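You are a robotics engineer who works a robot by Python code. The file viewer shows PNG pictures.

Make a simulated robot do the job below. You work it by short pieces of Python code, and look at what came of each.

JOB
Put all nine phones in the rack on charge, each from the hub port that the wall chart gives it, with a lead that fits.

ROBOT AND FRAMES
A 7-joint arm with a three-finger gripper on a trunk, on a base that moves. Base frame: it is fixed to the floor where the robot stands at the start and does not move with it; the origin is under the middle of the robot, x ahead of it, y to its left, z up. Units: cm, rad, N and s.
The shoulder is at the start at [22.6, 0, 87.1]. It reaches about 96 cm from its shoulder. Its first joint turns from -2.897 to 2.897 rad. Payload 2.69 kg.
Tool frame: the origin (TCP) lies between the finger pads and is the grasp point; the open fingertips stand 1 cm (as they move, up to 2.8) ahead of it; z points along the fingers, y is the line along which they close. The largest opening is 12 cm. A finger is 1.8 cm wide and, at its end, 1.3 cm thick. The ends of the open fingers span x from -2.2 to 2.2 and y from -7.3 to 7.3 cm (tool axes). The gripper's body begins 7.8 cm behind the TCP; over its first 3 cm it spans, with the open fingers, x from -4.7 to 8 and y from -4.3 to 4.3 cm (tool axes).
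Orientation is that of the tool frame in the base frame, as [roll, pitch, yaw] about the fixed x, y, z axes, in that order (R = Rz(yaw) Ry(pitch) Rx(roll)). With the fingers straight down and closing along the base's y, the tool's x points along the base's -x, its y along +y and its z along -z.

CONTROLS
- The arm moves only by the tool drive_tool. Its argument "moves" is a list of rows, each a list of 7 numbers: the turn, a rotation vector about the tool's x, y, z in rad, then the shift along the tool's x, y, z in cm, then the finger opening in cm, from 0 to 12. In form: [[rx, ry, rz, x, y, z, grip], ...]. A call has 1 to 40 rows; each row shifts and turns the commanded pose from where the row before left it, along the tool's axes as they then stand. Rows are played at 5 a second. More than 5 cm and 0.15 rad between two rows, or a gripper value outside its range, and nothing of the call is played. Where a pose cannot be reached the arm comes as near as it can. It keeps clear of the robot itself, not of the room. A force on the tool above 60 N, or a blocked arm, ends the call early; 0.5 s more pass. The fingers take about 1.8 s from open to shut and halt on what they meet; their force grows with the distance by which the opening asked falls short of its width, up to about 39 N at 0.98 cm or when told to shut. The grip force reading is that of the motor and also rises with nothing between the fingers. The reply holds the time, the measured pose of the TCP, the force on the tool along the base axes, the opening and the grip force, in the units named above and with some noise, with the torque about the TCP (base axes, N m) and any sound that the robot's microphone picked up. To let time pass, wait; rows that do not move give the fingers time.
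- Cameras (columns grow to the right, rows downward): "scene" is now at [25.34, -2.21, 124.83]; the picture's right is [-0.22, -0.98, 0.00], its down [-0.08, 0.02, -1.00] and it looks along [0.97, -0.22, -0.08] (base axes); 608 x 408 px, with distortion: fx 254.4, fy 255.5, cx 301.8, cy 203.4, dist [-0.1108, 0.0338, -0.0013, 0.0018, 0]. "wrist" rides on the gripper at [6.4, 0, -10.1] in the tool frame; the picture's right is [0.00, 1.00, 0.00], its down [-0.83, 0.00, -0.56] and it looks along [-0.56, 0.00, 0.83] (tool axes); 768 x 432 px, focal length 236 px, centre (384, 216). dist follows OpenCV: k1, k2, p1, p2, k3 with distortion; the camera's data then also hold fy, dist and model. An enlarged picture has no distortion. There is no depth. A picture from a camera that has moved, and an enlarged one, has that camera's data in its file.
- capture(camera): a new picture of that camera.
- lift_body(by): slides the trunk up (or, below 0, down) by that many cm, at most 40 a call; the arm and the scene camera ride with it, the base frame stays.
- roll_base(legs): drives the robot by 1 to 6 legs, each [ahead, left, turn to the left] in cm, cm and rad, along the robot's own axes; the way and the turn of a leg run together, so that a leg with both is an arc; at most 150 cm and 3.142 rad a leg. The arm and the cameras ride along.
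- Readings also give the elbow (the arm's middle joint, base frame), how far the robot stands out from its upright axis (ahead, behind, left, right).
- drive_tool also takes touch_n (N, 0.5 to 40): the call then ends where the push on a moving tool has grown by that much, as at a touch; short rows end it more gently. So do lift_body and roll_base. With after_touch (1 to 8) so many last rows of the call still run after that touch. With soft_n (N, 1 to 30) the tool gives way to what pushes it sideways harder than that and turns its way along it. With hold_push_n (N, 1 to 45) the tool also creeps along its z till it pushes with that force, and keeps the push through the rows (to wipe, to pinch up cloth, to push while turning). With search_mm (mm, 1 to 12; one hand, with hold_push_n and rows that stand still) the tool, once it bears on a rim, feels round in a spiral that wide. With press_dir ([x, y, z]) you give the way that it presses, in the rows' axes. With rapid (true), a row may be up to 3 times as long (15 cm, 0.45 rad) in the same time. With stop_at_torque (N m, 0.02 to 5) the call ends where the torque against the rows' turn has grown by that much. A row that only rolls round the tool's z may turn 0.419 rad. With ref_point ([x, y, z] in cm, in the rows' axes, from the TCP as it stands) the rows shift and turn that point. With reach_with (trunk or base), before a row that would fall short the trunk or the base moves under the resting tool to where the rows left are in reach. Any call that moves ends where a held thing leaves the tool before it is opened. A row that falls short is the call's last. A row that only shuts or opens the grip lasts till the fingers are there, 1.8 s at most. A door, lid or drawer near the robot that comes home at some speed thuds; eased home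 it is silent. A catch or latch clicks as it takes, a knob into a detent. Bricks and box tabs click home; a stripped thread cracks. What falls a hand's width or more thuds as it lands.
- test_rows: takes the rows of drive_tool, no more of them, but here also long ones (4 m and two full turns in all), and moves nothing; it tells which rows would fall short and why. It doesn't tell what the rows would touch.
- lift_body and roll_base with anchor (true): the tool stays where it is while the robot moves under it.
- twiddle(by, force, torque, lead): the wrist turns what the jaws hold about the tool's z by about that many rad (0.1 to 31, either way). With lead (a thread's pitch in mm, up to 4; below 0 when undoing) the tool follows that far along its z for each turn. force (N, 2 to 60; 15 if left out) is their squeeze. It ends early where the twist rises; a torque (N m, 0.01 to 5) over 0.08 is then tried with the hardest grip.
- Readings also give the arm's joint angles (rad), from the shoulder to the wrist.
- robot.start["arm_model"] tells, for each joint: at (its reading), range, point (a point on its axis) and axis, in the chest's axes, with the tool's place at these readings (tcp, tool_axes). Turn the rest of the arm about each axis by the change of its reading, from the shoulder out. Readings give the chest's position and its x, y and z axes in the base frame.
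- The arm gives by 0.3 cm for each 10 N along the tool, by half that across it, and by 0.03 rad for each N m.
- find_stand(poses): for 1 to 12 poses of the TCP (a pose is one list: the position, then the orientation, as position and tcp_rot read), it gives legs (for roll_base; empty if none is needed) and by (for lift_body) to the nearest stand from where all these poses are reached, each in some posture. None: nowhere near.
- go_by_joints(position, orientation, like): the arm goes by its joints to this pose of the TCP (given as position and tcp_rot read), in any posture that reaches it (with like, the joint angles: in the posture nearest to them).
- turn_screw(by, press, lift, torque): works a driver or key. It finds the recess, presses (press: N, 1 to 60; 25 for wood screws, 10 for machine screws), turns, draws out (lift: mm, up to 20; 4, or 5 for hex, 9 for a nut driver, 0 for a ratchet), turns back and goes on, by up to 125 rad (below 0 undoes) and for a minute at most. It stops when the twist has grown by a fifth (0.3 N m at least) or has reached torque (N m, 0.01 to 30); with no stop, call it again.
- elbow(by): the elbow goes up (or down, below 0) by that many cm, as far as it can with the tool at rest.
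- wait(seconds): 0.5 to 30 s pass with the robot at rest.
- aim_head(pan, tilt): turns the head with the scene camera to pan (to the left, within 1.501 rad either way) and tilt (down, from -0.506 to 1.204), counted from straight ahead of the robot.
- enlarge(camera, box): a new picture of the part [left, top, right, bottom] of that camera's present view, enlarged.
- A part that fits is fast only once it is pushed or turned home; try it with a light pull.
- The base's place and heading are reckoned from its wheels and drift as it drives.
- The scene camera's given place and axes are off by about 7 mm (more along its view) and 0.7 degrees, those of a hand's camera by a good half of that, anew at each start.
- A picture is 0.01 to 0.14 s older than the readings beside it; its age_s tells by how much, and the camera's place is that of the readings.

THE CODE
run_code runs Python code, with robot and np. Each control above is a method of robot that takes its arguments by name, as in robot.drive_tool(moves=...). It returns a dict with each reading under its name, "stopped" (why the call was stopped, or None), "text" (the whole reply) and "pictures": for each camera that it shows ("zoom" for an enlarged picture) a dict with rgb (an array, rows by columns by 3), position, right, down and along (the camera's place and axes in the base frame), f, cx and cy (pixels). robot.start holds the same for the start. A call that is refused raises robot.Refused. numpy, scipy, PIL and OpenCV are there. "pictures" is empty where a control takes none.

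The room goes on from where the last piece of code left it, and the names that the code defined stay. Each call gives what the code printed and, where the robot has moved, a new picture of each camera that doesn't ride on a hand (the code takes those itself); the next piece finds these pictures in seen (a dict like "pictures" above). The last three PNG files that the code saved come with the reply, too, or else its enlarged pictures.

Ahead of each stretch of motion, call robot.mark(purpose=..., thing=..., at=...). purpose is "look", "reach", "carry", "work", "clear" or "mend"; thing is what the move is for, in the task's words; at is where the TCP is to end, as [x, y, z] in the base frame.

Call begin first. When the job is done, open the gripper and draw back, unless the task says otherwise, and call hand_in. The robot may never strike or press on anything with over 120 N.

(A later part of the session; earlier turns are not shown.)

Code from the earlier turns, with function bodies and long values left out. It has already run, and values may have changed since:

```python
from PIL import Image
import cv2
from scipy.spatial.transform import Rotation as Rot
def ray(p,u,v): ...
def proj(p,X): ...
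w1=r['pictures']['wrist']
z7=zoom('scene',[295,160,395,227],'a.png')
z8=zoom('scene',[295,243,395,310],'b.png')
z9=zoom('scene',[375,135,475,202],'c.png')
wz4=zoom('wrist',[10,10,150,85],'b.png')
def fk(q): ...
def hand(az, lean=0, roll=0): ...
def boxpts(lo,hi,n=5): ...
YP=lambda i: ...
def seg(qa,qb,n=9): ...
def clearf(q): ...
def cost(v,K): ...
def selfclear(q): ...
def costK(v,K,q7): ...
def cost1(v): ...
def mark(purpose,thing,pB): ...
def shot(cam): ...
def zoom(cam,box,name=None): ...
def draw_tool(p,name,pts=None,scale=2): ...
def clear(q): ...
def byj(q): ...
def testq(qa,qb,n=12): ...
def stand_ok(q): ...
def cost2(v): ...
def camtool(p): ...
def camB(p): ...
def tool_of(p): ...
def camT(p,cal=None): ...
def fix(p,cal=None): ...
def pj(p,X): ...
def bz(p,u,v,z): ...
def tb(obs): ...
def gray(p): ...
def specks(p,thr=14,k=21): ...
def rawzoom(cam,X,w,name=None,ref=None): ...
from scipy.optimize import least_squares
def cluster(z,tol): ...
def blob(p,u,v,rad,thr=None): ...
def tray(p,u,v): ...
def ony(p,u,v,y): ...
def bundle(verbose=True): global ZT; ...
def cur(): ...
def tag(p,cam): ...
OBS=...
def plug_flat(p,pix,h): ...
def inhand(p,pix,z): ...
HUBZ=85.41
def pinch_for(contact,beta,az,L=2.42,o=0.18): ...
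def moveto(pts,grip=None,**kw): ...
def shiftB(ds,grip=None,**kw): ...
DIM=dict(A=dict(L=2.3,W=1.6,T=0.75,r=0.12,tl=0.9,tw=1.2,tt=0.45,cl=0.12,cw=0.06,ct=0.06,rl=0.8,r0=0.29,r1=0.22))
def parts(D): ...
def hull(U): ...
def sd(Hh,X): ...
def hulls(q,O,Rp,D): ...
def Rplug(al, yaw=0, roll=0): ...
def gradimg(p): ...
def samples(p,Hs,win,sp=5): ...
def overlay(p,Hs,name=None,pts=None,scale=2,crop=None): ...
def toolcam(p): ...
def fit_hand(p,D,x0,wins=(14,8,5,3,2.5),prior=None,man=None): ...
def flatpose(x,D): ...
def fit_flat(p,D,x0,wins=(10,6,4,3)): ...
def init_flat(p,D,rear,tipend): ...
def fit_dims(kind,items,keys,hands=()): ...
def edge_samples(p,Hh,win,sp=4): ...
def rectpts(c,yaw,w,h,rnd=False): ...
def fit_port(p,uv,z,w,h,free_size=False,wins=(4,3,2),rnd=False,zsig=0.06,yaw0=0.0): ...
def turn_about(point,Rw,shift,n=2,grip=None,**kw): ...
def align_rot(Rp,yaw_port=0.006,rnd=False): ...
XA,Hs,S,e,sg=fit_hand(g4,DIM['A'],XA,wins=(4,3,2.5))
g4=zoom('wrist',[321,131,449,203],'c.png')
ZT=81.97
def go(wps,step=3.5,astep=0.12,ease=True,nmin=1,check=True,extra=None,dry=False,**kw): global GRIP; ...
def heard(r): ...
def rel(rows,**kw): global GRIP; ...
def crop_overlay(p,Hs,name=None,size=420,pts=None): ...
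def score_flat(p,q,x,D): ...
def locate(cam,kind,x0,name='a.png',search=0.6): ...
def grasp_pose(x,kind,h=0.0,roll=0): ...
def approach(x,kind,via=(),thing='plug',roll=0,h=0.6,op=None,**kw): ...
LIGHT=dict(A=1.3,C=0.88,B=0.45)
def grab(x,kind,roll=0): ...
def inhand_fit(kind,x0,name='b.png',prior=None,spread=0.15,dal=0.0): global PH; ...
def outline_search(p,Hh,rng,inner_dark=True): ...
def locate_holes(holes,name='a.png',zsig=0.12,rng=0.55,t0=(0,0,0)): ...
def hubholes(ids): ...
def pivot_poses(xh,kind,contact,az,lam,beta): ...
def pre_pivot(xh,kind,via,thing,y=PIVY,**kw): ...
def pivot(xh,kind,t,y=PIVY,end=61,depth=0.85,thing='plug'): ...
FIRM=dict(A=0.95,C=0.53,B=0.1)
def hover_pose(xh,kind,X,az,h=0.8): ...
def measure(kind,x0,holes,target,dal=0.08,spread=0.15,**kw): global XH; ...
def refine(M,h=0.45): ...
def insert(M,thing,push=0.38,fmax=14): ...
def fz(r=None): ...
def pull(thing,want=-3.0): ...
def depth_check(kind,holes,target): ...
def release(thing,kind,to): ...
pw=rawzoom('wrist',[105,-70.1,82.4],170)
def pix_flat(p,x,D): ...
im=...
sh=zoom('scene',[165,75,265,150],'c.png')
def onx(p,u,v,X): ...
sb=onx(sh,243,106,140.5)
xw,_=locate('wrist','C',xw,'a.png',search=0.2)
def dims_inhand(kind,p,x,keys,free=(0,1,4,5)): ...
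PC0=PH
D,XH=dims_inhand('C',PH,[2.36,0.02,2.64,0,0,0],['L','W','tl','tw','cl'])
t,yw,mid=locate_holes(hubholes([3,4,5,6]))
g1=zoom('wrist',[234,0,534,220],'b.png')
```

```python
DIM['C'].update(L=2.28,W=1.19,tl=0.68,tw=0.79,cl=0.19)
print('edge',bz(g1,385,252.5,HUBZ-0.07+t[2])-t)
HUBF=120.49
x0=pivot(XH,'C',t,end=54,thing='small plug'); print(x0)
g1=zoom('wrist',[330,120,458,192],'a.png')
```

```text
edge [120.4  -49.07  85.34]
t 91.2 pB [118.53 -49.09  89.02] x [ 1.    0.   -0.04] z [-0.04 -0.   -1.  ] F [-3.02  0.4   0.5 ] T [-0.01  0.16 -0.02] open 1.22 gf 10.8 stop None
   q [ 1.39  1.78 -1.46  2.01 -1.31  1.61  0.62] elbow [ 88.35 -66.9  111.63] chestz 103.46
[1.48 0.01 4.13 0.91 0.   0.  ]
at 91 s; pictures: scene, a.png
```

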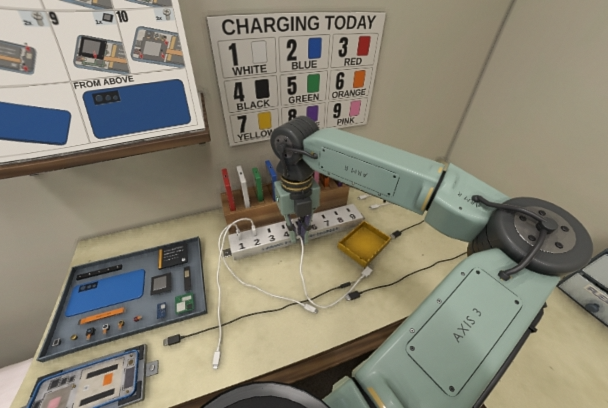

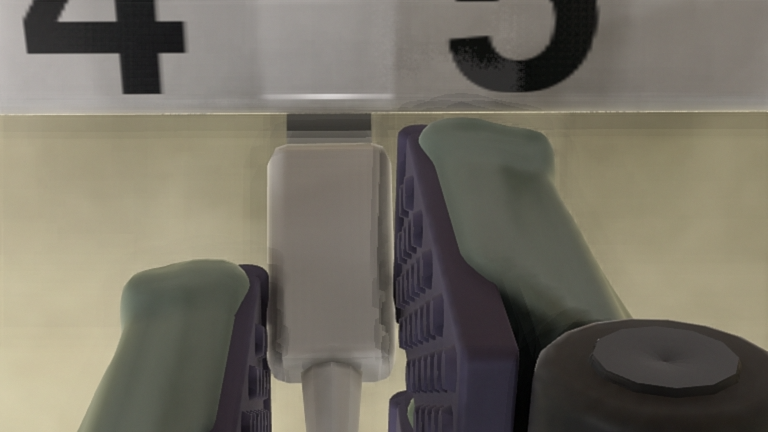

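```python
NAMES=['red','white','green','blue','yellow','black','pink','orange','purple']
SOCK={i+1:np.array([133.69+0.015*i,-35.61-3.795*i,97.11 if n in('green','yellow','orange') else 97.75]) for i,n in enumerate(NAMES)}
x0[3]+=np.radians(3)
p,R=hover_pose(x0,'C',SOCK[1],-90,1.1); P0,R0=cur(); mark('carry','small plug of the white lead, to the red phone',p)
r=go([(P0+[-0.3,0.1,1.8],R0),([118.5,-46,98],hand(-45,14)),([124.5,-41.5,104.5],hand(-85,32),FIRM['C']),(p+[-1.5,-0.8,1.0],R),(p,R)])
XH=inhand_fit('C',x0,dal=0.08); g1=zoom('wrist',[264,40,504,175],'a.png'); g2=rawzoom('scene',[128,-38,94],150,'c.png')
```

```text
rows 19 sim [ 1.01  1.96 -1.53  1.35 -0.63  1.47  1.93] (1.8, 'wrist', 'wall', 18) | every row is in reach
t 95.6 pB [133.89 -36.66 103.79] x [ 0.   -0.82 -0.57] z [ 0.    0.57 -0.82] F [ 0.44  0.55 -0.9 ] T [-0.04 -0.02 -0.01] open 1.24 gf 23.0 stop None
   q [ 1.    1.93 -1.49  1.33 -0.68  1.5   1.97] elbow [ 99.88 -59.64 115.97] chestz 103.39
in hand C [1.53 0.   3.82] [54.65 -0.47  2.26] res 0.61 [(101, np.float64(54.7)), (99, np.float64(53.0)), (98, np.float64(53.0)), (98, np.float64(53.0)), (98, np.float64(53.1)), (97, np.float64(53.0))]
at 96 s; pictures: scene, b.png, a.png, c.png
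```

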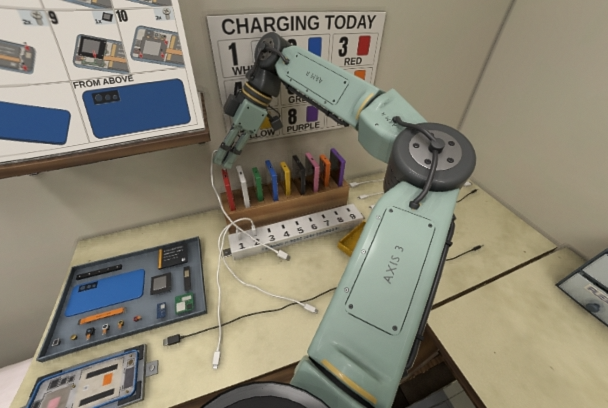

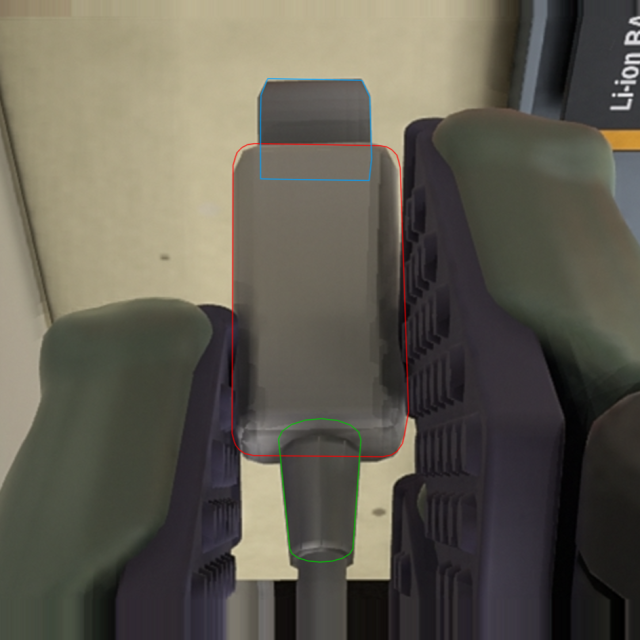

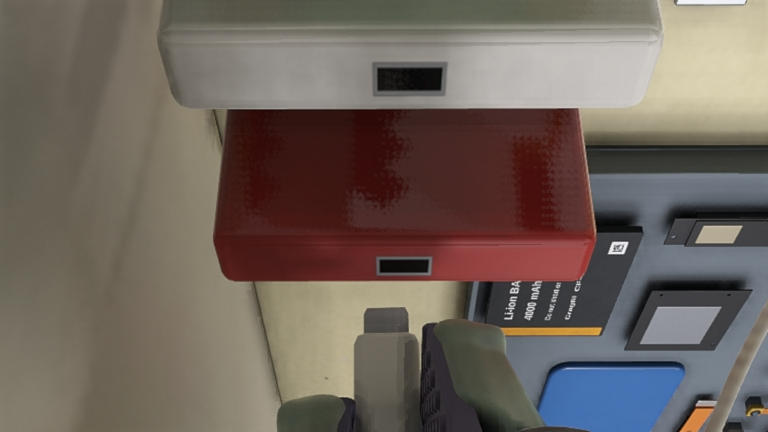

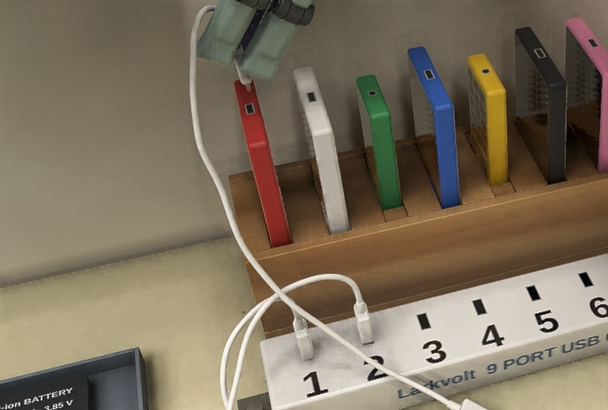

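```python
def dims_joint(kind,views,keys,name='b.png',wins=(8,5,3,2.5)):
    D=dict(DIM[kind]); Q=[toolcam(v[0]) for v in views]; xs=np.array([v[1] for v in views],float); x0s=xs.copy(); sig=np.array([v[2] for v in views],float)
    for win in wins:
        SS=[samples(v[0],hulls(q,x[:3],Rplug(*x[3:]),D),win,4) for v,q,x in zip(views,Q,xs)]
        def un(v):
            D2=dict(D); D2.update(zip(keys,v)); return D2,v[len(keys):].reshape(-1,6)
        def res(v):
            D2,X2=un(v); o=[(v[:len(keys)]-[DIM[kind][k] for k in keys])/0.03,((X2-x0s)/sig).ravel()]
            for q,x,S in zip(Q,X2,SS): Hs=hulls(q,x[:3],Rplug(*x[3:]),D2); o+=[sd(Hs[k],X)*w for k,X,w in S]
            return np.concatenate(o)
        s=least_squares(res,np.r_[[D[k] for k in keys],xs.ravel()],loss='soft_l1',f_scale=0.7,x_scale=0.01); D,xs=un(s.x)
    print({k:round(float(D[k]),3) for k in keys},[np.r_[x[:3],np.degrees(x[3:])] for x in xs],np.median(np.abs(s.fun)))
    ims=[]
    for v,q,x,S in zip(views,Q,xs,SS):
        p=dict(v[0]); p['rgb']=np.clip(255*(p['rgb']/np.percentile(p['rgb'],99))**0.7,0,255).astype(np.uint8); ims.append(crop_overlay(p,hulls(q,x[:3],Rplug(*x[3:]),D),size=760,pts=[s_[1] for s_ in S])[:,150:610])
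    Image.fromarray(np.hstack(ims)).save(name); return D,xs
PC1=PH; DIM['C'].update(r=0.2,T=0.68,tw=0.82)
D,xs=dims_joint('C',[(PC0,[2.34,0.01,2.64,0,0,0],[.3,.1,.02,.002,.05,.02]),(PC1,[1.47,0,3.95,np.radians(54),-0.005,0],[.3,.1,.3,.2,.05,.02])],['L','W','T','r','tl','tw','cl'])
gz=rawzoom('wrist',SOCK[1],128); gw=rawzoom('wrist',SOCK[2],128)
for p_,uv in ((gz,pj(gz,bz(g1,404,266,97.75))),(gw,pj(gw,bz(g1,410,79,97.75)))):
    xi,Hi,Xi=fit_port(p_,uv,97.75,0.95,0.4,True,wins=(6,3,2,2)); print(xi)
    overlay(p_,dict(i=Hi),'a.png' if p_ is gz else 'c.png',[Xi],scale=2)
```

```text
{'L': 2.224, 'W': 1.166, 'T': 0.799, 'r': 0.205, 'tl': 0.677, 'tw': 0.785, 'cl': 0.194} [array([ 2.39,  0.01,  2.45,  0.08,  0.  , -0.2 ]), array([ 1.56,  0.01,  3.66, 52.89, -0.48, -0.74])] 0.36524613736859124
[133.55 -35.4   97.75   0.01   0.94   0.33]
[133.58 -39.19  97.75   0.01   0.94   0.33]
at 96 s; pictures: b.png, a.png, c.png
```

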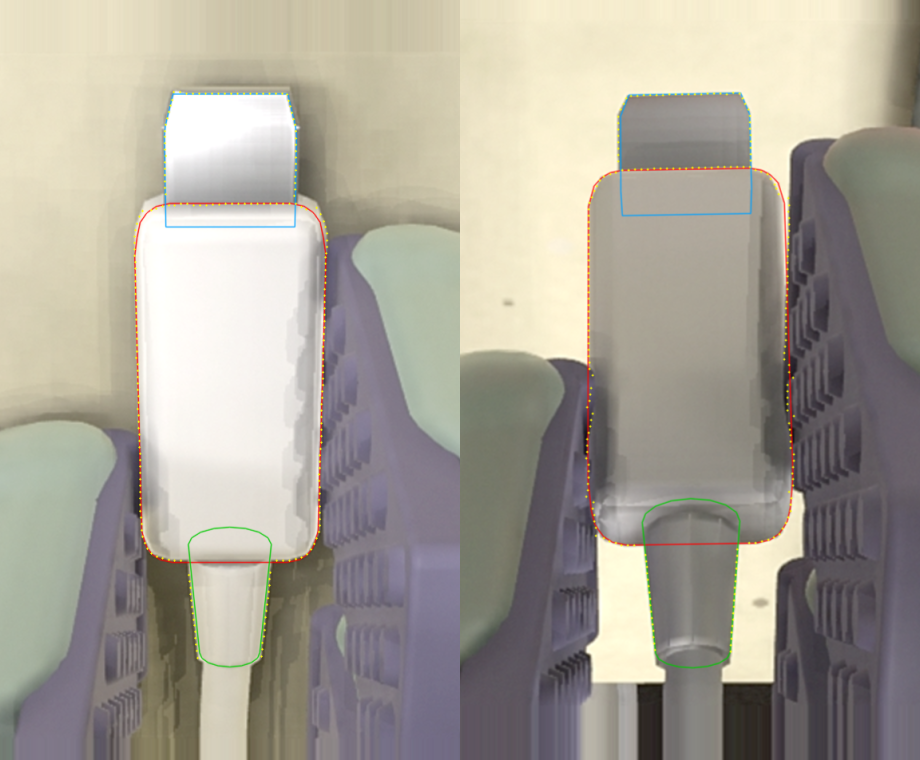

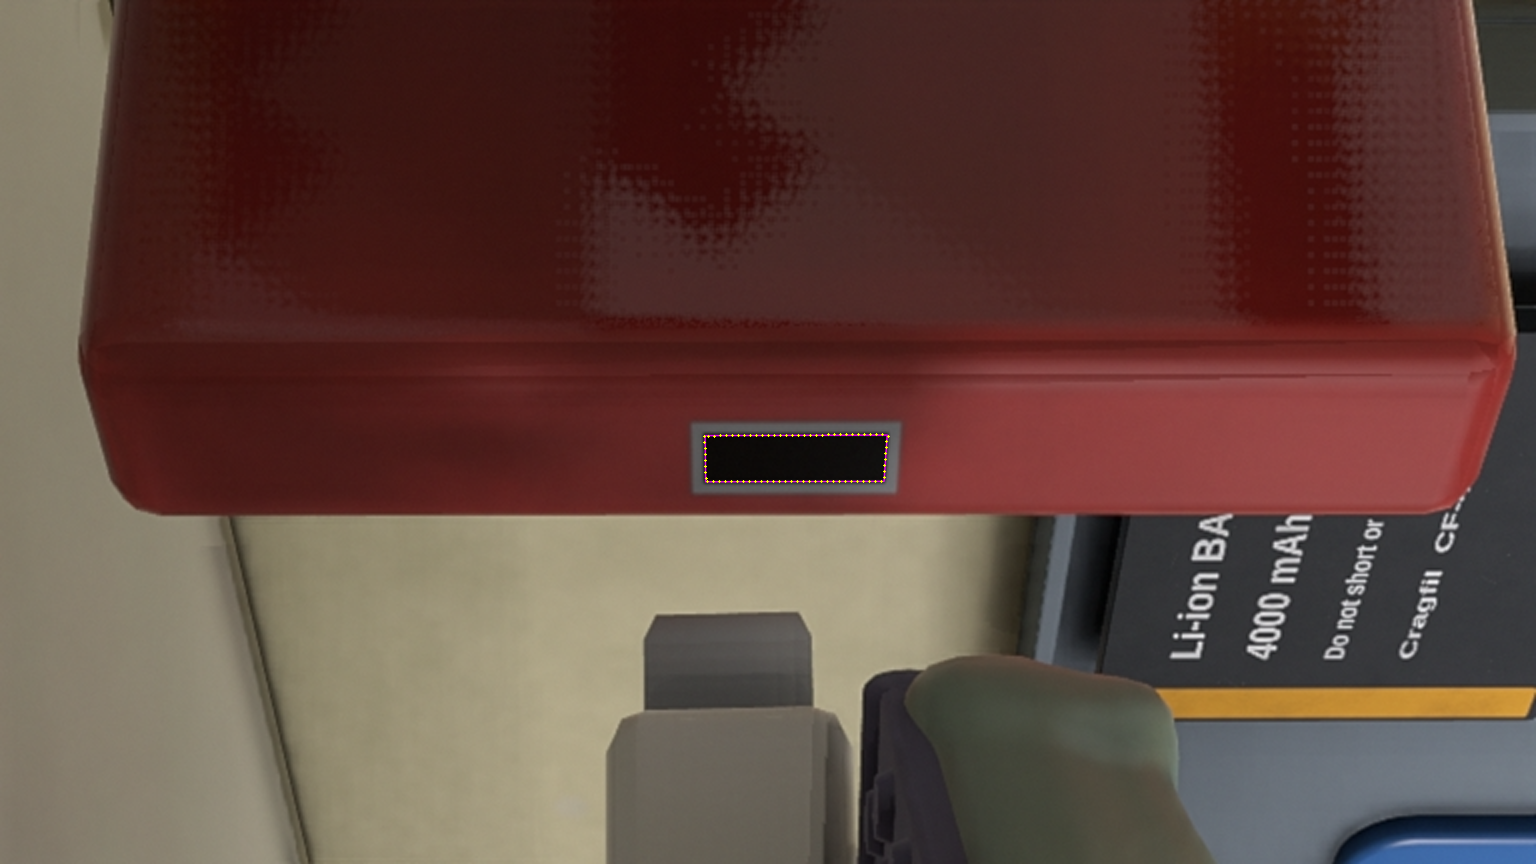

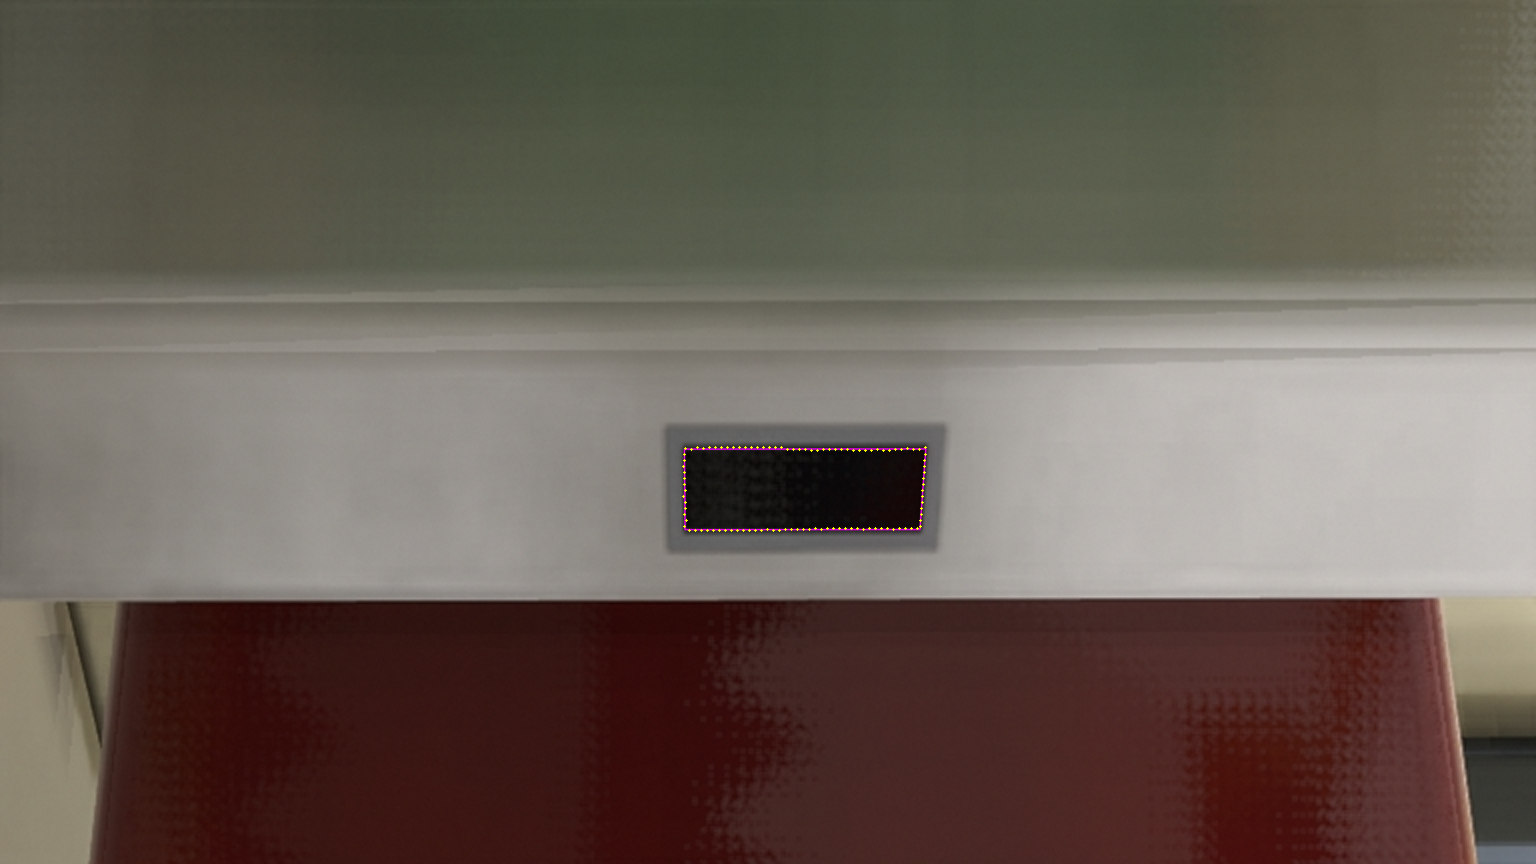

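```python
def samples(p,Hs,win,sp=5):
    g=gradimg(p); out=[]
    for k,Hh in Hs.items():
        H,E,N,l=Hh; cum=np.r_[0,np.cumsum(l)]; s=np.arange(sp/2,cum[-1],sp)
        if not len(s): continue
        i=np.searchsorted(cum,s)-1; X=H[i]+E[i]*((s-cum[i])/l[i])[:,None]; n=N[i]
        ok=(X[:,0]>win+2)&(X[:,0]<g.shape[1]-win-3)&(X[:,1]>win+2)&(X[:,1]<g.shape[0]-win-3)
        if k!='body': ok&=sd(Hs['body'],X)>4
        else: ok&=sd(Hs['rel'],X)>4
        if k=='rel':
            d=Hs['rel'][0].mean(0)-Hs['body'][0].mean(0); d/=np.linalg.norm(d); ok&=np.abs(n@d)<0.4
        X,n=X[ok],n[ok]
        if not len(X): continue
        t=np.arange(-win-3,win+3.01,0.5); tg=np.c_[-n[:,1],n[:,0]]; prof=0
        for o in (-1.5,0,1.5):
            Q=X[:,None]+n[:,None]*t[None,:,None]+o*tg[:,None]; prof=prof+cv2.remap(g,Q[...,0].astype(np.float32),Q[...,1].astype(np.float32),cv2.INTER_LINEAR)/3
        d=np.linalg.norm(prof[:,2:]-prof[:,:-2],axis=2); lin=np.exp(prof); dl=np.linalg.norm(lin[:,2:]-lin[:,:-2],axis=2); tc=t[1:-1]
        w=d*np.exp(-0.5*(tc/(win*0.9))**2)*(np.abs(tc)<=win+0.5); j=np.clip(w.argmax(1),3,len(tc)-4); r_=np.arange(len(j)); b0=d[r_,j]
        j=j+np.stack([dl[r_,j+o] for o in (-2,-1,0,1,2)],1).argmax(1)-2
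        a,b,c2=dl[r_,j-1],dl[r_,j],dl[r_,j+1]; off=np.clip(0.5*(a-c2)/np.minimum(a-2*b+c2,-1e-6),-1,1)*0.5
        good=b0>0.025; out.append((k,(X+n*(tc[j]+off)[:,None])[good],np.minimum(b0[good]/0.08,1)))
    return out
DIM['C'].update(L=2.3,W=1.2,T=0.7,r=0.18,tl=0.68,tw=0.825,r0=0.29,r1=0.22)
D,xs=dims_joint('C',[(PC0,[2.34,0.01,2.64,0,0,0],[.3,.1,.02,.002,.05,.02]),(PC1,[1.47,0,3.95,np.radians(54),-0.005,0],[.3,.1,.3,.2,.05,.02])],['L','T','r','tl','cl','r0','r1'])
for p_,uv in ((gz,pj(gz,bz(g1,404,266,97.75))),(gw,pj(gw,bz(g1,410,79,97.75)))): print(fit_port(p_,uv,97.75,0.95,0.35,True,wins=(6,3,2,2))[0].round(3).tolist())
print('A again',fit_hand(g4,DIM['A'],XA,wins=(4,3,2.5))[0], XA)
pe=dict(PC1); pe['rgb']=np.clip((PC1['rgb'].astype(float)-30)*2.6,0,255).astype(np.uint8); overlay(pe,{},'a.png',scale=3,crop=(290,20,480,420));
```

```text
{'L': 2.274, 'T': 0.845, 'r': 0.2, 'tl': 0.706, 'cl': 0.24, 'r0': 0.298, 'r1': 0.229} [array([ 2.26,  0.01,  2.88,  0.04, -0.01,  0.19]), array([ 1.41,  0.01,  4.13, 51.95, -0.55, -0.97])] 0.37119173840502045
[133.554, -35.403, 97.75, 0.005, 0.953, 0.353]
[133.581, -39.189, 97.75, 0.007, 0.953, 0.36]
A again [ 1.27  0.02  4.09  0.96 -0.   -0.  ] [ 1.24  0.01  4.06  1.01 -0.   -0.01]
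at 96 s; pictures: b.png, a.png
```

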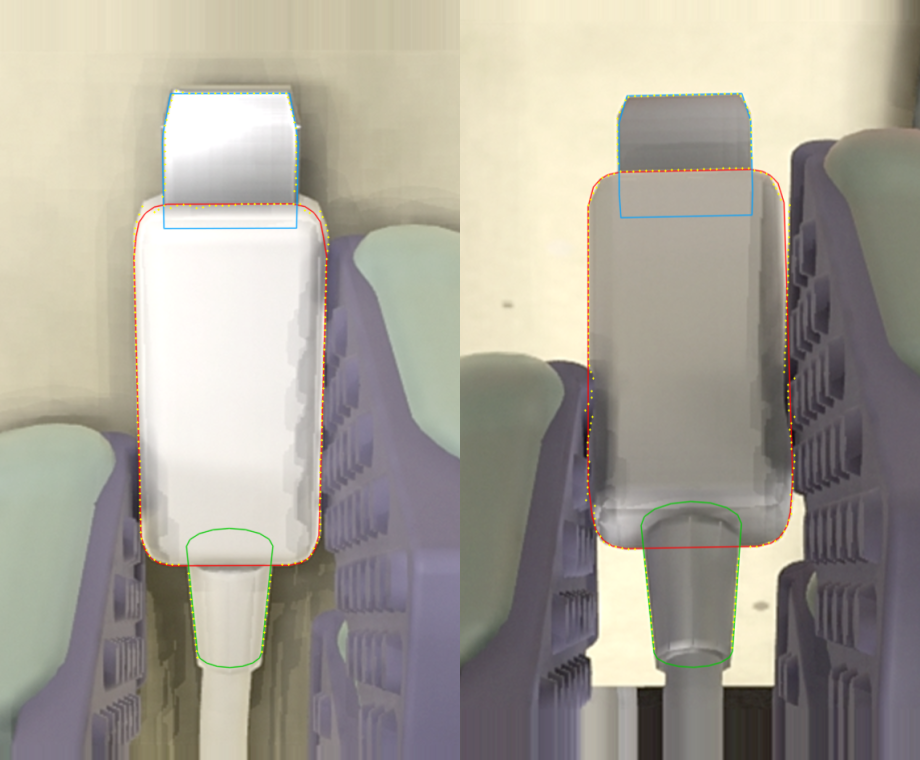

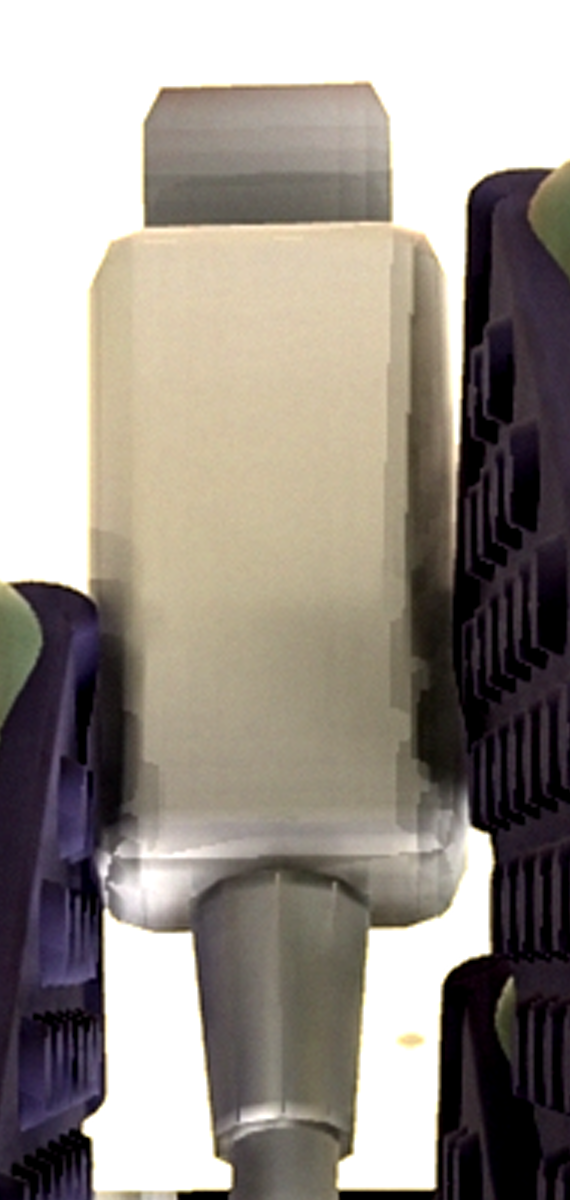

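```python
DIM['C'].update(L=2.28,W=1.18,T=0.72,r=0.21,tl=0.68,tw=0.81,cl=0.2,r0=0.29,r1=0.222); DIM['A'].update(W=1.59,tw=1.195,r=0.21)
def sockholes(ids): return [(SOCK[i],0.42,0.42,True) if NAMES[i-1] in('green','yellow','orange') else (SOCK[i],0.953,0.355,False) for i in ids]
def scene_check(M,target,w,h,name='c.png'):
    kind=M['kind']; p=rawzoom('scene',np.array(target)+[0,0,0.5],100); q=fix(p)
    sh,sc=outline_search(p,hull(proj(q,rectpts(target,0.004,w,h,kind=='B'))),7)
    P0,R0=cur(); O=P0+R0@XH[:3]-M['X']+np.array(target); Hs={k:hull(proj(q,O+V@(R0@Rplug(*XH[3:])).T)+sh) for k,V in parts(DIM[kind]).items() if k!='rel'}; Hs['p']=hull(proj(q,rectpts(target,0.004,w,h,kind=='B'))+sh)
    u=proj(q,np.array(target)+[0,0,0.6]); box=(int(u[0]-36),int(u[1]-40),int(u[0]+36),int(u[1]+32))
    Image.fromarray(np.hstack([overlay(p,Hs,scale=9,crop=box),overlay(p,{},scale=9,crop=box)])).save(name); print('scene shift',sh,round(sc,3),'px per cm',round(p['f']/np.linalg.norm(q['position']-target)*9))
M=measure('C',[1.48,0.01,3.92,np.radians(54),-0.008,-0.01],sockholes([1,2]),SOCK[1],dal=0.03,spread=0.05)
r=refine(M,0.55)
M=measure('C',XH,sockholes([1,2]),SOCK[1],dal=0,spread=0.05); scene_check(M,SOCK[1],0.953,0.355)
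```

```text
in hand C [1.52 0.   3.86] [54.67 -0.53 -0.81] res 0.34 [(120, np.float64(54.7)), (120, np.float64(54.7)), (119, np.float64(54.7)), (119, np.float64(54.6)), (119, np.float64(54.7)), (119, np.float64(54.7))]
holes offset [-0.13  0.23 -0.02] yaw 0.2 size 0.003 res 0.15 each [array([-0.13,  0.19]), array([-0.12,  0.2 ])]
tip->hole [-0.35  0.34 -1.34] turn [ 0.59  0.69 -0.6 ]
t 96.4 pB [133.62 -36.3  102.93] x [-0.01 -0.81 -0.58] z [-0.    0.58 -0.81] F [0.  0.  0.2] T [ 0.05  0.03 -0.01] open 1.24 gf 23.1 stop None
   q [ 1.01  1.92 -1.49  1.36 -0.67  1.48  1.98] elbow [ 99.68 -59.86 115.85] chestz 103.39
in hand C [1.51 0.   3.87] [54.64 -0.53 -0.85] res 0.31 [(117, np.float64(54.6)), (117, np.float64(54.7)), (116, np.float64(54.6))]
holes offset [-0.03  0.31 -0.02] yaw 0.07 size 0.004 res 0.17 each [array([-0.03,  0.28]), array([-0.03,  0.29])]
tip->hole [ 0.08 -0.01 -0.5 ] turn [-0.09 -0.07 -0.05]
scene shift [ 0.5 -1. ] 0.027 px per cm 206
at 97 s; pictures: scene, b.png, a.png, c.png
```

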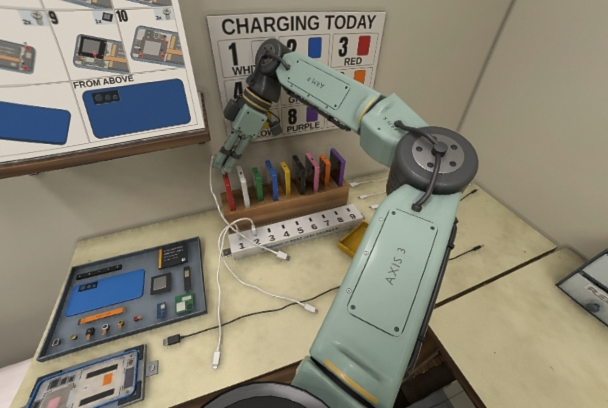

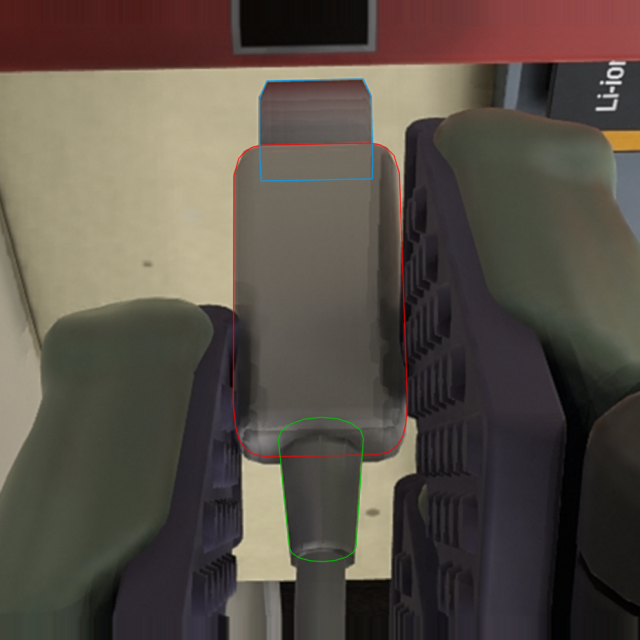

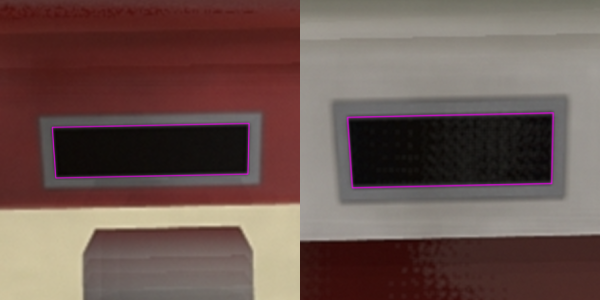

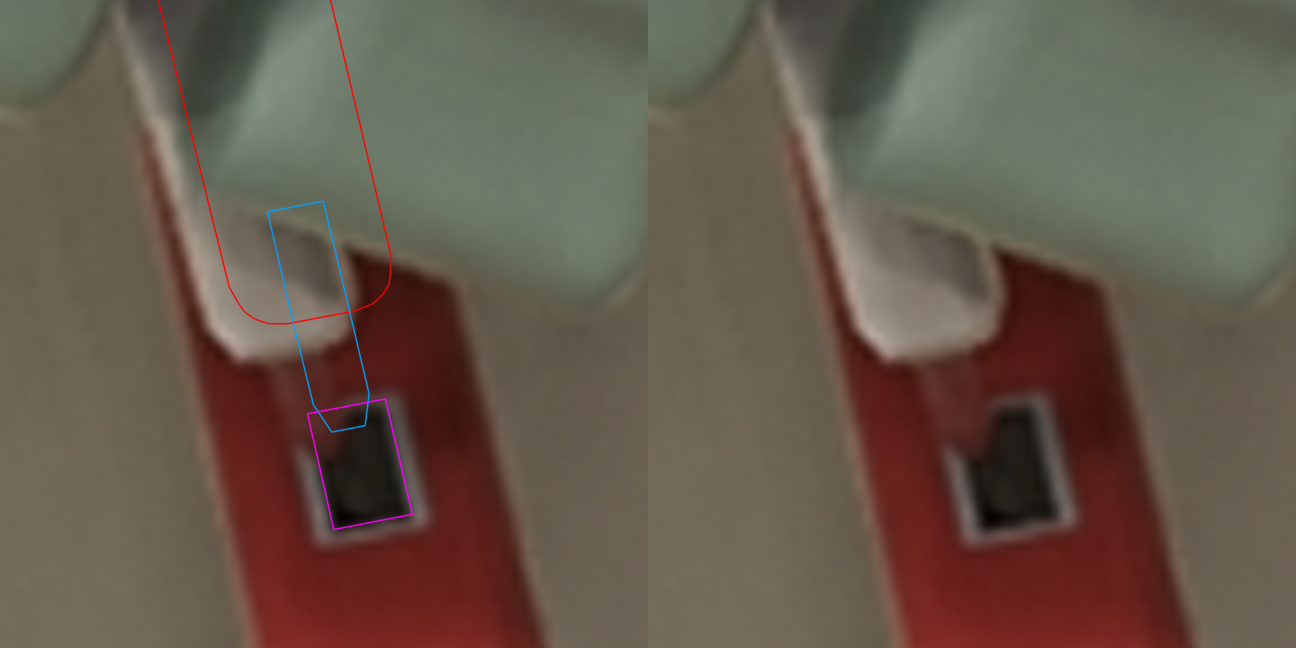

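```python
DIM['C'].update(L=2.3,W=1.2,T=0.78,r=0.21,tl=0.69,tw=0.825,cl=0.22,r0=0.297,r1=0.227); DIM['A'].update(W=1.6,tw=1.2,r=0.2,r0=0.297,r1=0.227)
def fingers(W): return [boxpts([0.3,W/2,-2.5],[2.3,W/2+1.35,2.9],2),boxpts([-2.3,W/2,-2.5],[-0.3,W/2+1.35,2.9],2),boxpts([-1,-W/2-1.35,-2.5],[1,-W/2,2.9],2)]
def fuse(M,target,w,h,name='c.png',rng=0.35):
    global XH
    kind=M['kind']; D=DIM[kind]; target=np.array(target,float); rnd=kind=='B'; p=rawzoom('scene',target+[0,0,0.5],100); q=fix(p); P0,R0=cur()
    sh,sc=outline_search(p,hull(proj(q,rectpts(target,0.004,w,h,rnd))),4)
    Xs=fit_port(p,proj(q,target)+sh,target[2],w,h,wins=(1.5,1.2,1.2),rnd=rnd,zsig=0.001,yaw0=0.004)[0][:3]; off=Xs-M['X']
    g=cv2.GaussianBlur(gradimg(p),(0,0),0.4); gx=cv2.Sobel(g,cv2.CV_32F,1,0)/8; gy=cv2.Sobel(g,cv2.CV_32F,0,1)/8
    front=R0[:,1]@(q['position']-P0)>0; F=fingers(D['W']); F=F[:2] if front else F[2:]; HF=[hull(proj(q,P0+off+V@R0.T)) for V in F]
    cam=toolcam(PH)['position']; d=XH[:3]-cam; d/=np.linalg.norm(d); Rp=R0@Rplug(*XH[3:])
    def Hs_at(s): return {k:hull(proj(q,P0+off+R0@(XH[:3]+s*d)+V@Rp.T)) for k,V in parts(D).items() if k!='rel'}
    ss=np.arange(-rng,rng+0.001,0.01); S=[]
    for s in ss:
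        Hs=Hs_at(s); tot=[]
        for k,(H,E,N,l) in Hs.items():
            cum=np.r_[0,np.cumsum(l)]; u=np.arange(0.25,cum[-1],0.5); i=np.searchsorted(cum,u)-1; X=H[i]+E[i]*((u-cum[i])/l[i])[:,None]; n=N[i]
            ok=np.all([sd(hf,X)>1 for hf in HF],0)
            if k=='tip': ok&=sd(Hs['body'],X)>1
            else: ok&=(X-proj(q,P0+off+R0@XH[:3]))@(proj(q,target+[0,0,1])-proj(q,target))/np.linalg.norm(proj(q,target+[0,0,1])-proj(q,target))<p['f']/65*0.9
            X=X[ok].astype(np.float32); n=n[ok]
            if len(X): tot+=list(np.minimum(np.linalg.norm(cv2.remap(gx,X[None,:,0],X[None,:,1],cv2.INTER_LINEAR)[0]*n[:,:1]+cv2.remap(gy,X[None,:,0],X[None,:,1],cv2.INTER_LINEAR)[0]*n[:,1:],axis=1),0.2))
        S.append(np.mean(tot) if tot else 0)
    S=np.array(S); s=ss[(S*np.exp(-0.5*(ss/0.45)**2)).argmax()]; pk=[(round(float(ss[i]),2),round(float(S[i]),3)) for i in range(1,len(ss)-1) if S[i]>S[i-1] and S[i]>=S[i+1]]
    Hs=Hs_at(s); Hs['p']=hull(proj(q,rectpts(Xs,0.004,w,h,rnd))); u=proj(q,target+[0,0,0.6]); box=(int(u[0]-36),int(u[1]-40),int(u[0]+36),int(u[1]+32))
    Image.fromarray(np.hstack([overlay(p,Hs,scale=9,crop=box),overlay(p,{},scale=9,crop=box)])).save(name)
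    M2=dict(M); M2['tip']=M['tip']+R0@d*s; M2['ray']=R0@d
    print('depth shift',round(s,2),pk,'scene hole-map',Xs-target,'tip->hole',M2['X']-M2['tip']); return M2
M=measure('C',XH,sockholes([1,2]),SOCK[1],dal=0.03,spread=0.05); M2=fuse(M,SOCK[1],0.953,0.355)
```

```text
in hand C [1.45 0.01 4.21] [44.05 -0.61 -4.99] res 0.33 [(126, np.float64(44.1)), (124, np.float64(43.7)), (118, np.float64(53.2)), (118, np.float64(53.2)), (117, np.float64(53.1)), (115, np.float64(52.8))]
holes offset [-0.03  0.31 -0.02] yaw 0.08 size 0.004 res 0.17 each [array([-0.03,  0.28]), array([-0.02,  0.29])]
tip->hole [ 0.08 -0.13 -0.26] turn [10.49 -0.46 -4.28]
depth shift -0.1 [(-0.29, 0.132), (-0.11, 0.115), (0.31, 0.059)] scene hole-map [ 0.   -0.01 -0.  ] tip->hole [ 0.08 -0.05 -0.32]
at 97 s; pictures: b.png, a.png, c.png
```

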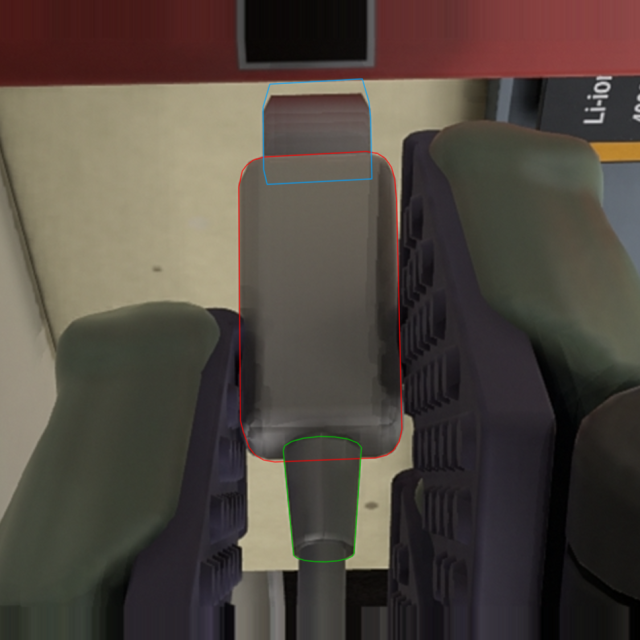

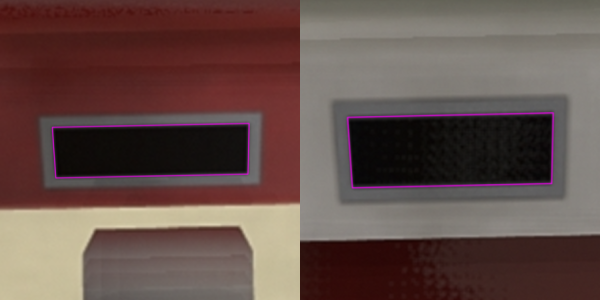

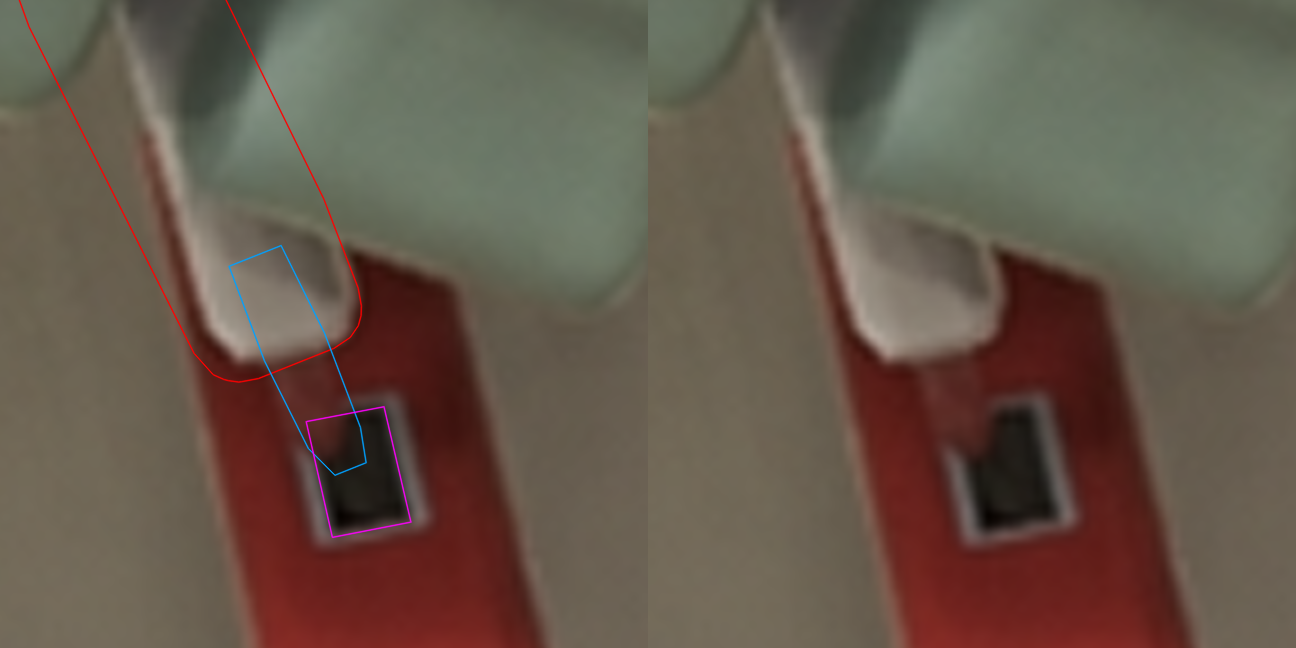

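```python
def inhand_fit(kind,x0,name='b.png',prior=None,spread=0.15,dal=0.0,wins=(12,7,4,2.5)):
    D=DIM[kind]; x0=np.array(x0,float); ref=shot('wrist'); q=toolcam(ref); U=np.vstack([proj(q,x0[:3]+V@Rplug(*x0[3:]).T) for V in parts(D).values()]); m=(U.min(0)+U.max(0))/2
    h=max(72,(U.max(0)-U.min(0))[1]+14); w=h*768/432; p=zoom('wrist',[m[0]-w/2,m[1]-h/2,m[0]+w/2,m[1]+h/2]); q=toolcam(p); best=[]
    prior=prior or [0.3,0.05,0.3,0.1,0.02,0.012]
    for du in ((0,-spread,spread) if spread else (0,)):
      for da in ((0,) if not dal else (0,-dal,dal)):
        xx=x0.copy(); xx[:3]+=du*q['down']; xx[3]+=da
        try:
            x,Hs,S,e,sg=fit_hand(p,D,xx,wins=wins,prior=prior); S2=samples(p,Hs,2.5); sc=sum((w_*np.exp(-0.5*(sd(Hs[k],X)/0.8)**2)).sum() for k,X,w_ in S2); best.append((sc-2*((x[3]-x0[3])/0.1)**2-2*(x[5]/0.04)**2,x,Hs,e,S))
        except Exception as ex: pass
    best.sort(key=lambda b:-b[0]); sc,x,Hs,e,S=best[0]
    print('in hand',kind,x[:3],np.degrees(x[3:]),'res',round(e,2),[(round(b[0]),round(float(np.degrees(b[1][3])),1)) for b in best[:6]])
    crop_overlay(p,Hs,name,size=640); global PH; PH=p
    return x
def measure(kind,x0,holes,target,dal=0.08,spread=0.15,tight=False,**kw):
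    global XH
    XH=inhand_fit(kind,x0,dal=dal,spread=spread) if not tight else inhand_fit(kind,x0,spread=0,wins=(4,3,2.5),prior=[0.04,0.03,0.04,0.01,0.01,0.01])
    t,yw,mid=locate_holes(holes,**kw)
    P0,R0=cur(); Rp=R0@Rplug(*XH[3:]); tip=P0+R0@XH[:3]+Rp[:,0]*DIM[kind]['tl']; X=mid+t+Rot.from_euler('z',yw).apply(np.array(target)-mid)
    Rw=align_rot(Rp,0.004+yw,kind=='B'); print('tip->hole',X-tip,'turn',np.degrees(Rot.from_matrix(Rw).as_rotvec()))
    return dict(tip=tip,X=X,Rw=Rw,kind=kind,t=t)
M=measure('C',[1.42,0.01,4.11,np.radians(52.5),-0.009,-0.012],sockholes([1,2]),SOCK[1],tight=True); M2=fuse(M,SOCK[1],0.953,0.355)
```

```text
in hand C [1.43 0.   4.09] [52.4  -0.58 -0.71] res 0.48 [(116, 52.4)]
holes offset [-0.03  0.31 -0.02] yaw 0.07 size 0.004 res 0.16 each [array([-0.03,  0.28]), array([-0.03,  0.29])]
tip->hole [ 0.08 -0.17 -0.36] turn [ 2.15 -0.04  0.07]
depth shift -0.1 [(-0.33, 0.072), (-0.1, 0.164), (-0.01, 0.147), (0.27, 0.077)] scene hole-map [ 0.02 -0.02 -0.  ] tip->hole [ 0.08 -0.09 -0.42]
at 97 s; pictures: b.png, a.png, c.png
```

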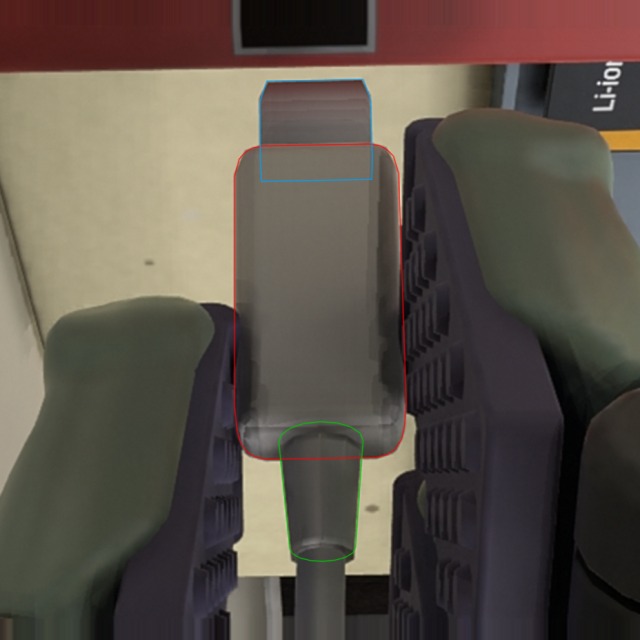

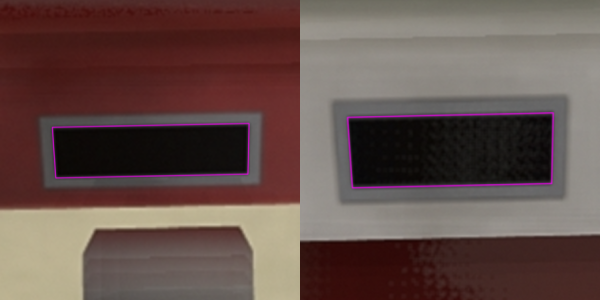

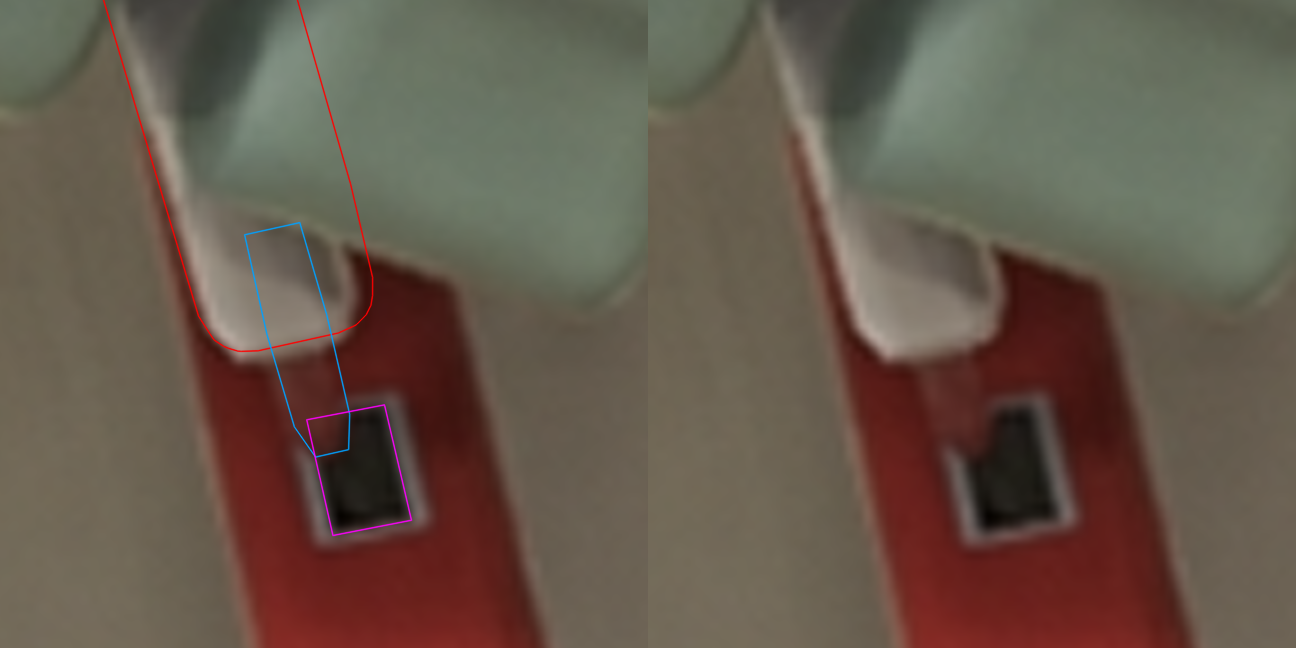

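```python
DIM['C'].update(T=0.7,r=0.17,ct=0.07)
M['tip']=M['tip']+M2['ray']*(-0.05)
r=refine(M,0.36)
M=measure('C',XH,sockholes([1,2]),SOCK[1],tight=True); M2=fuse(M,SOCK[1],0.953,0.355)
```

```text
t 97.4 pB [133.7  -36.7  102.88] x [-0.01 -0.79 -0.61] z [-0.    0.61 -0.79] F [-0.12  0.19  0.1 ] T [-0.   -0.02 -0.02] open 1.24 gf 23.1 stop None
   q [ 1.02  1.89 -1.48  1.36 -0.66  1.48  1.97] elbow [ 99.42 -60.34 115.32] chestz 103.39
in hand C [1.46 0.   4.11] [49.67 -0.6  -1.25] res 0.4 [(119, 49.7)]
holes offset [0.05 0.24 0.06] yaw 0.22 size 0.002 res 0.11 each [array([0.05, 0.32]), array([0.05, 0.29])]
tip->hole [ 0.07  0.01 -0.24] turn [ 2.67 -0.04 -0.38]
depth shift -0.07 [(-0.25, 0.085), (-0.07, 0.176), (0.14, 0.142), (0.21, 0.138)] scene hole-map [ 0.07 -0.02 -0.  ] tip->hole [ 0.07  0.06 -0.28]
at 97 s; pictures: scene, b.png, a.png, c.png
```

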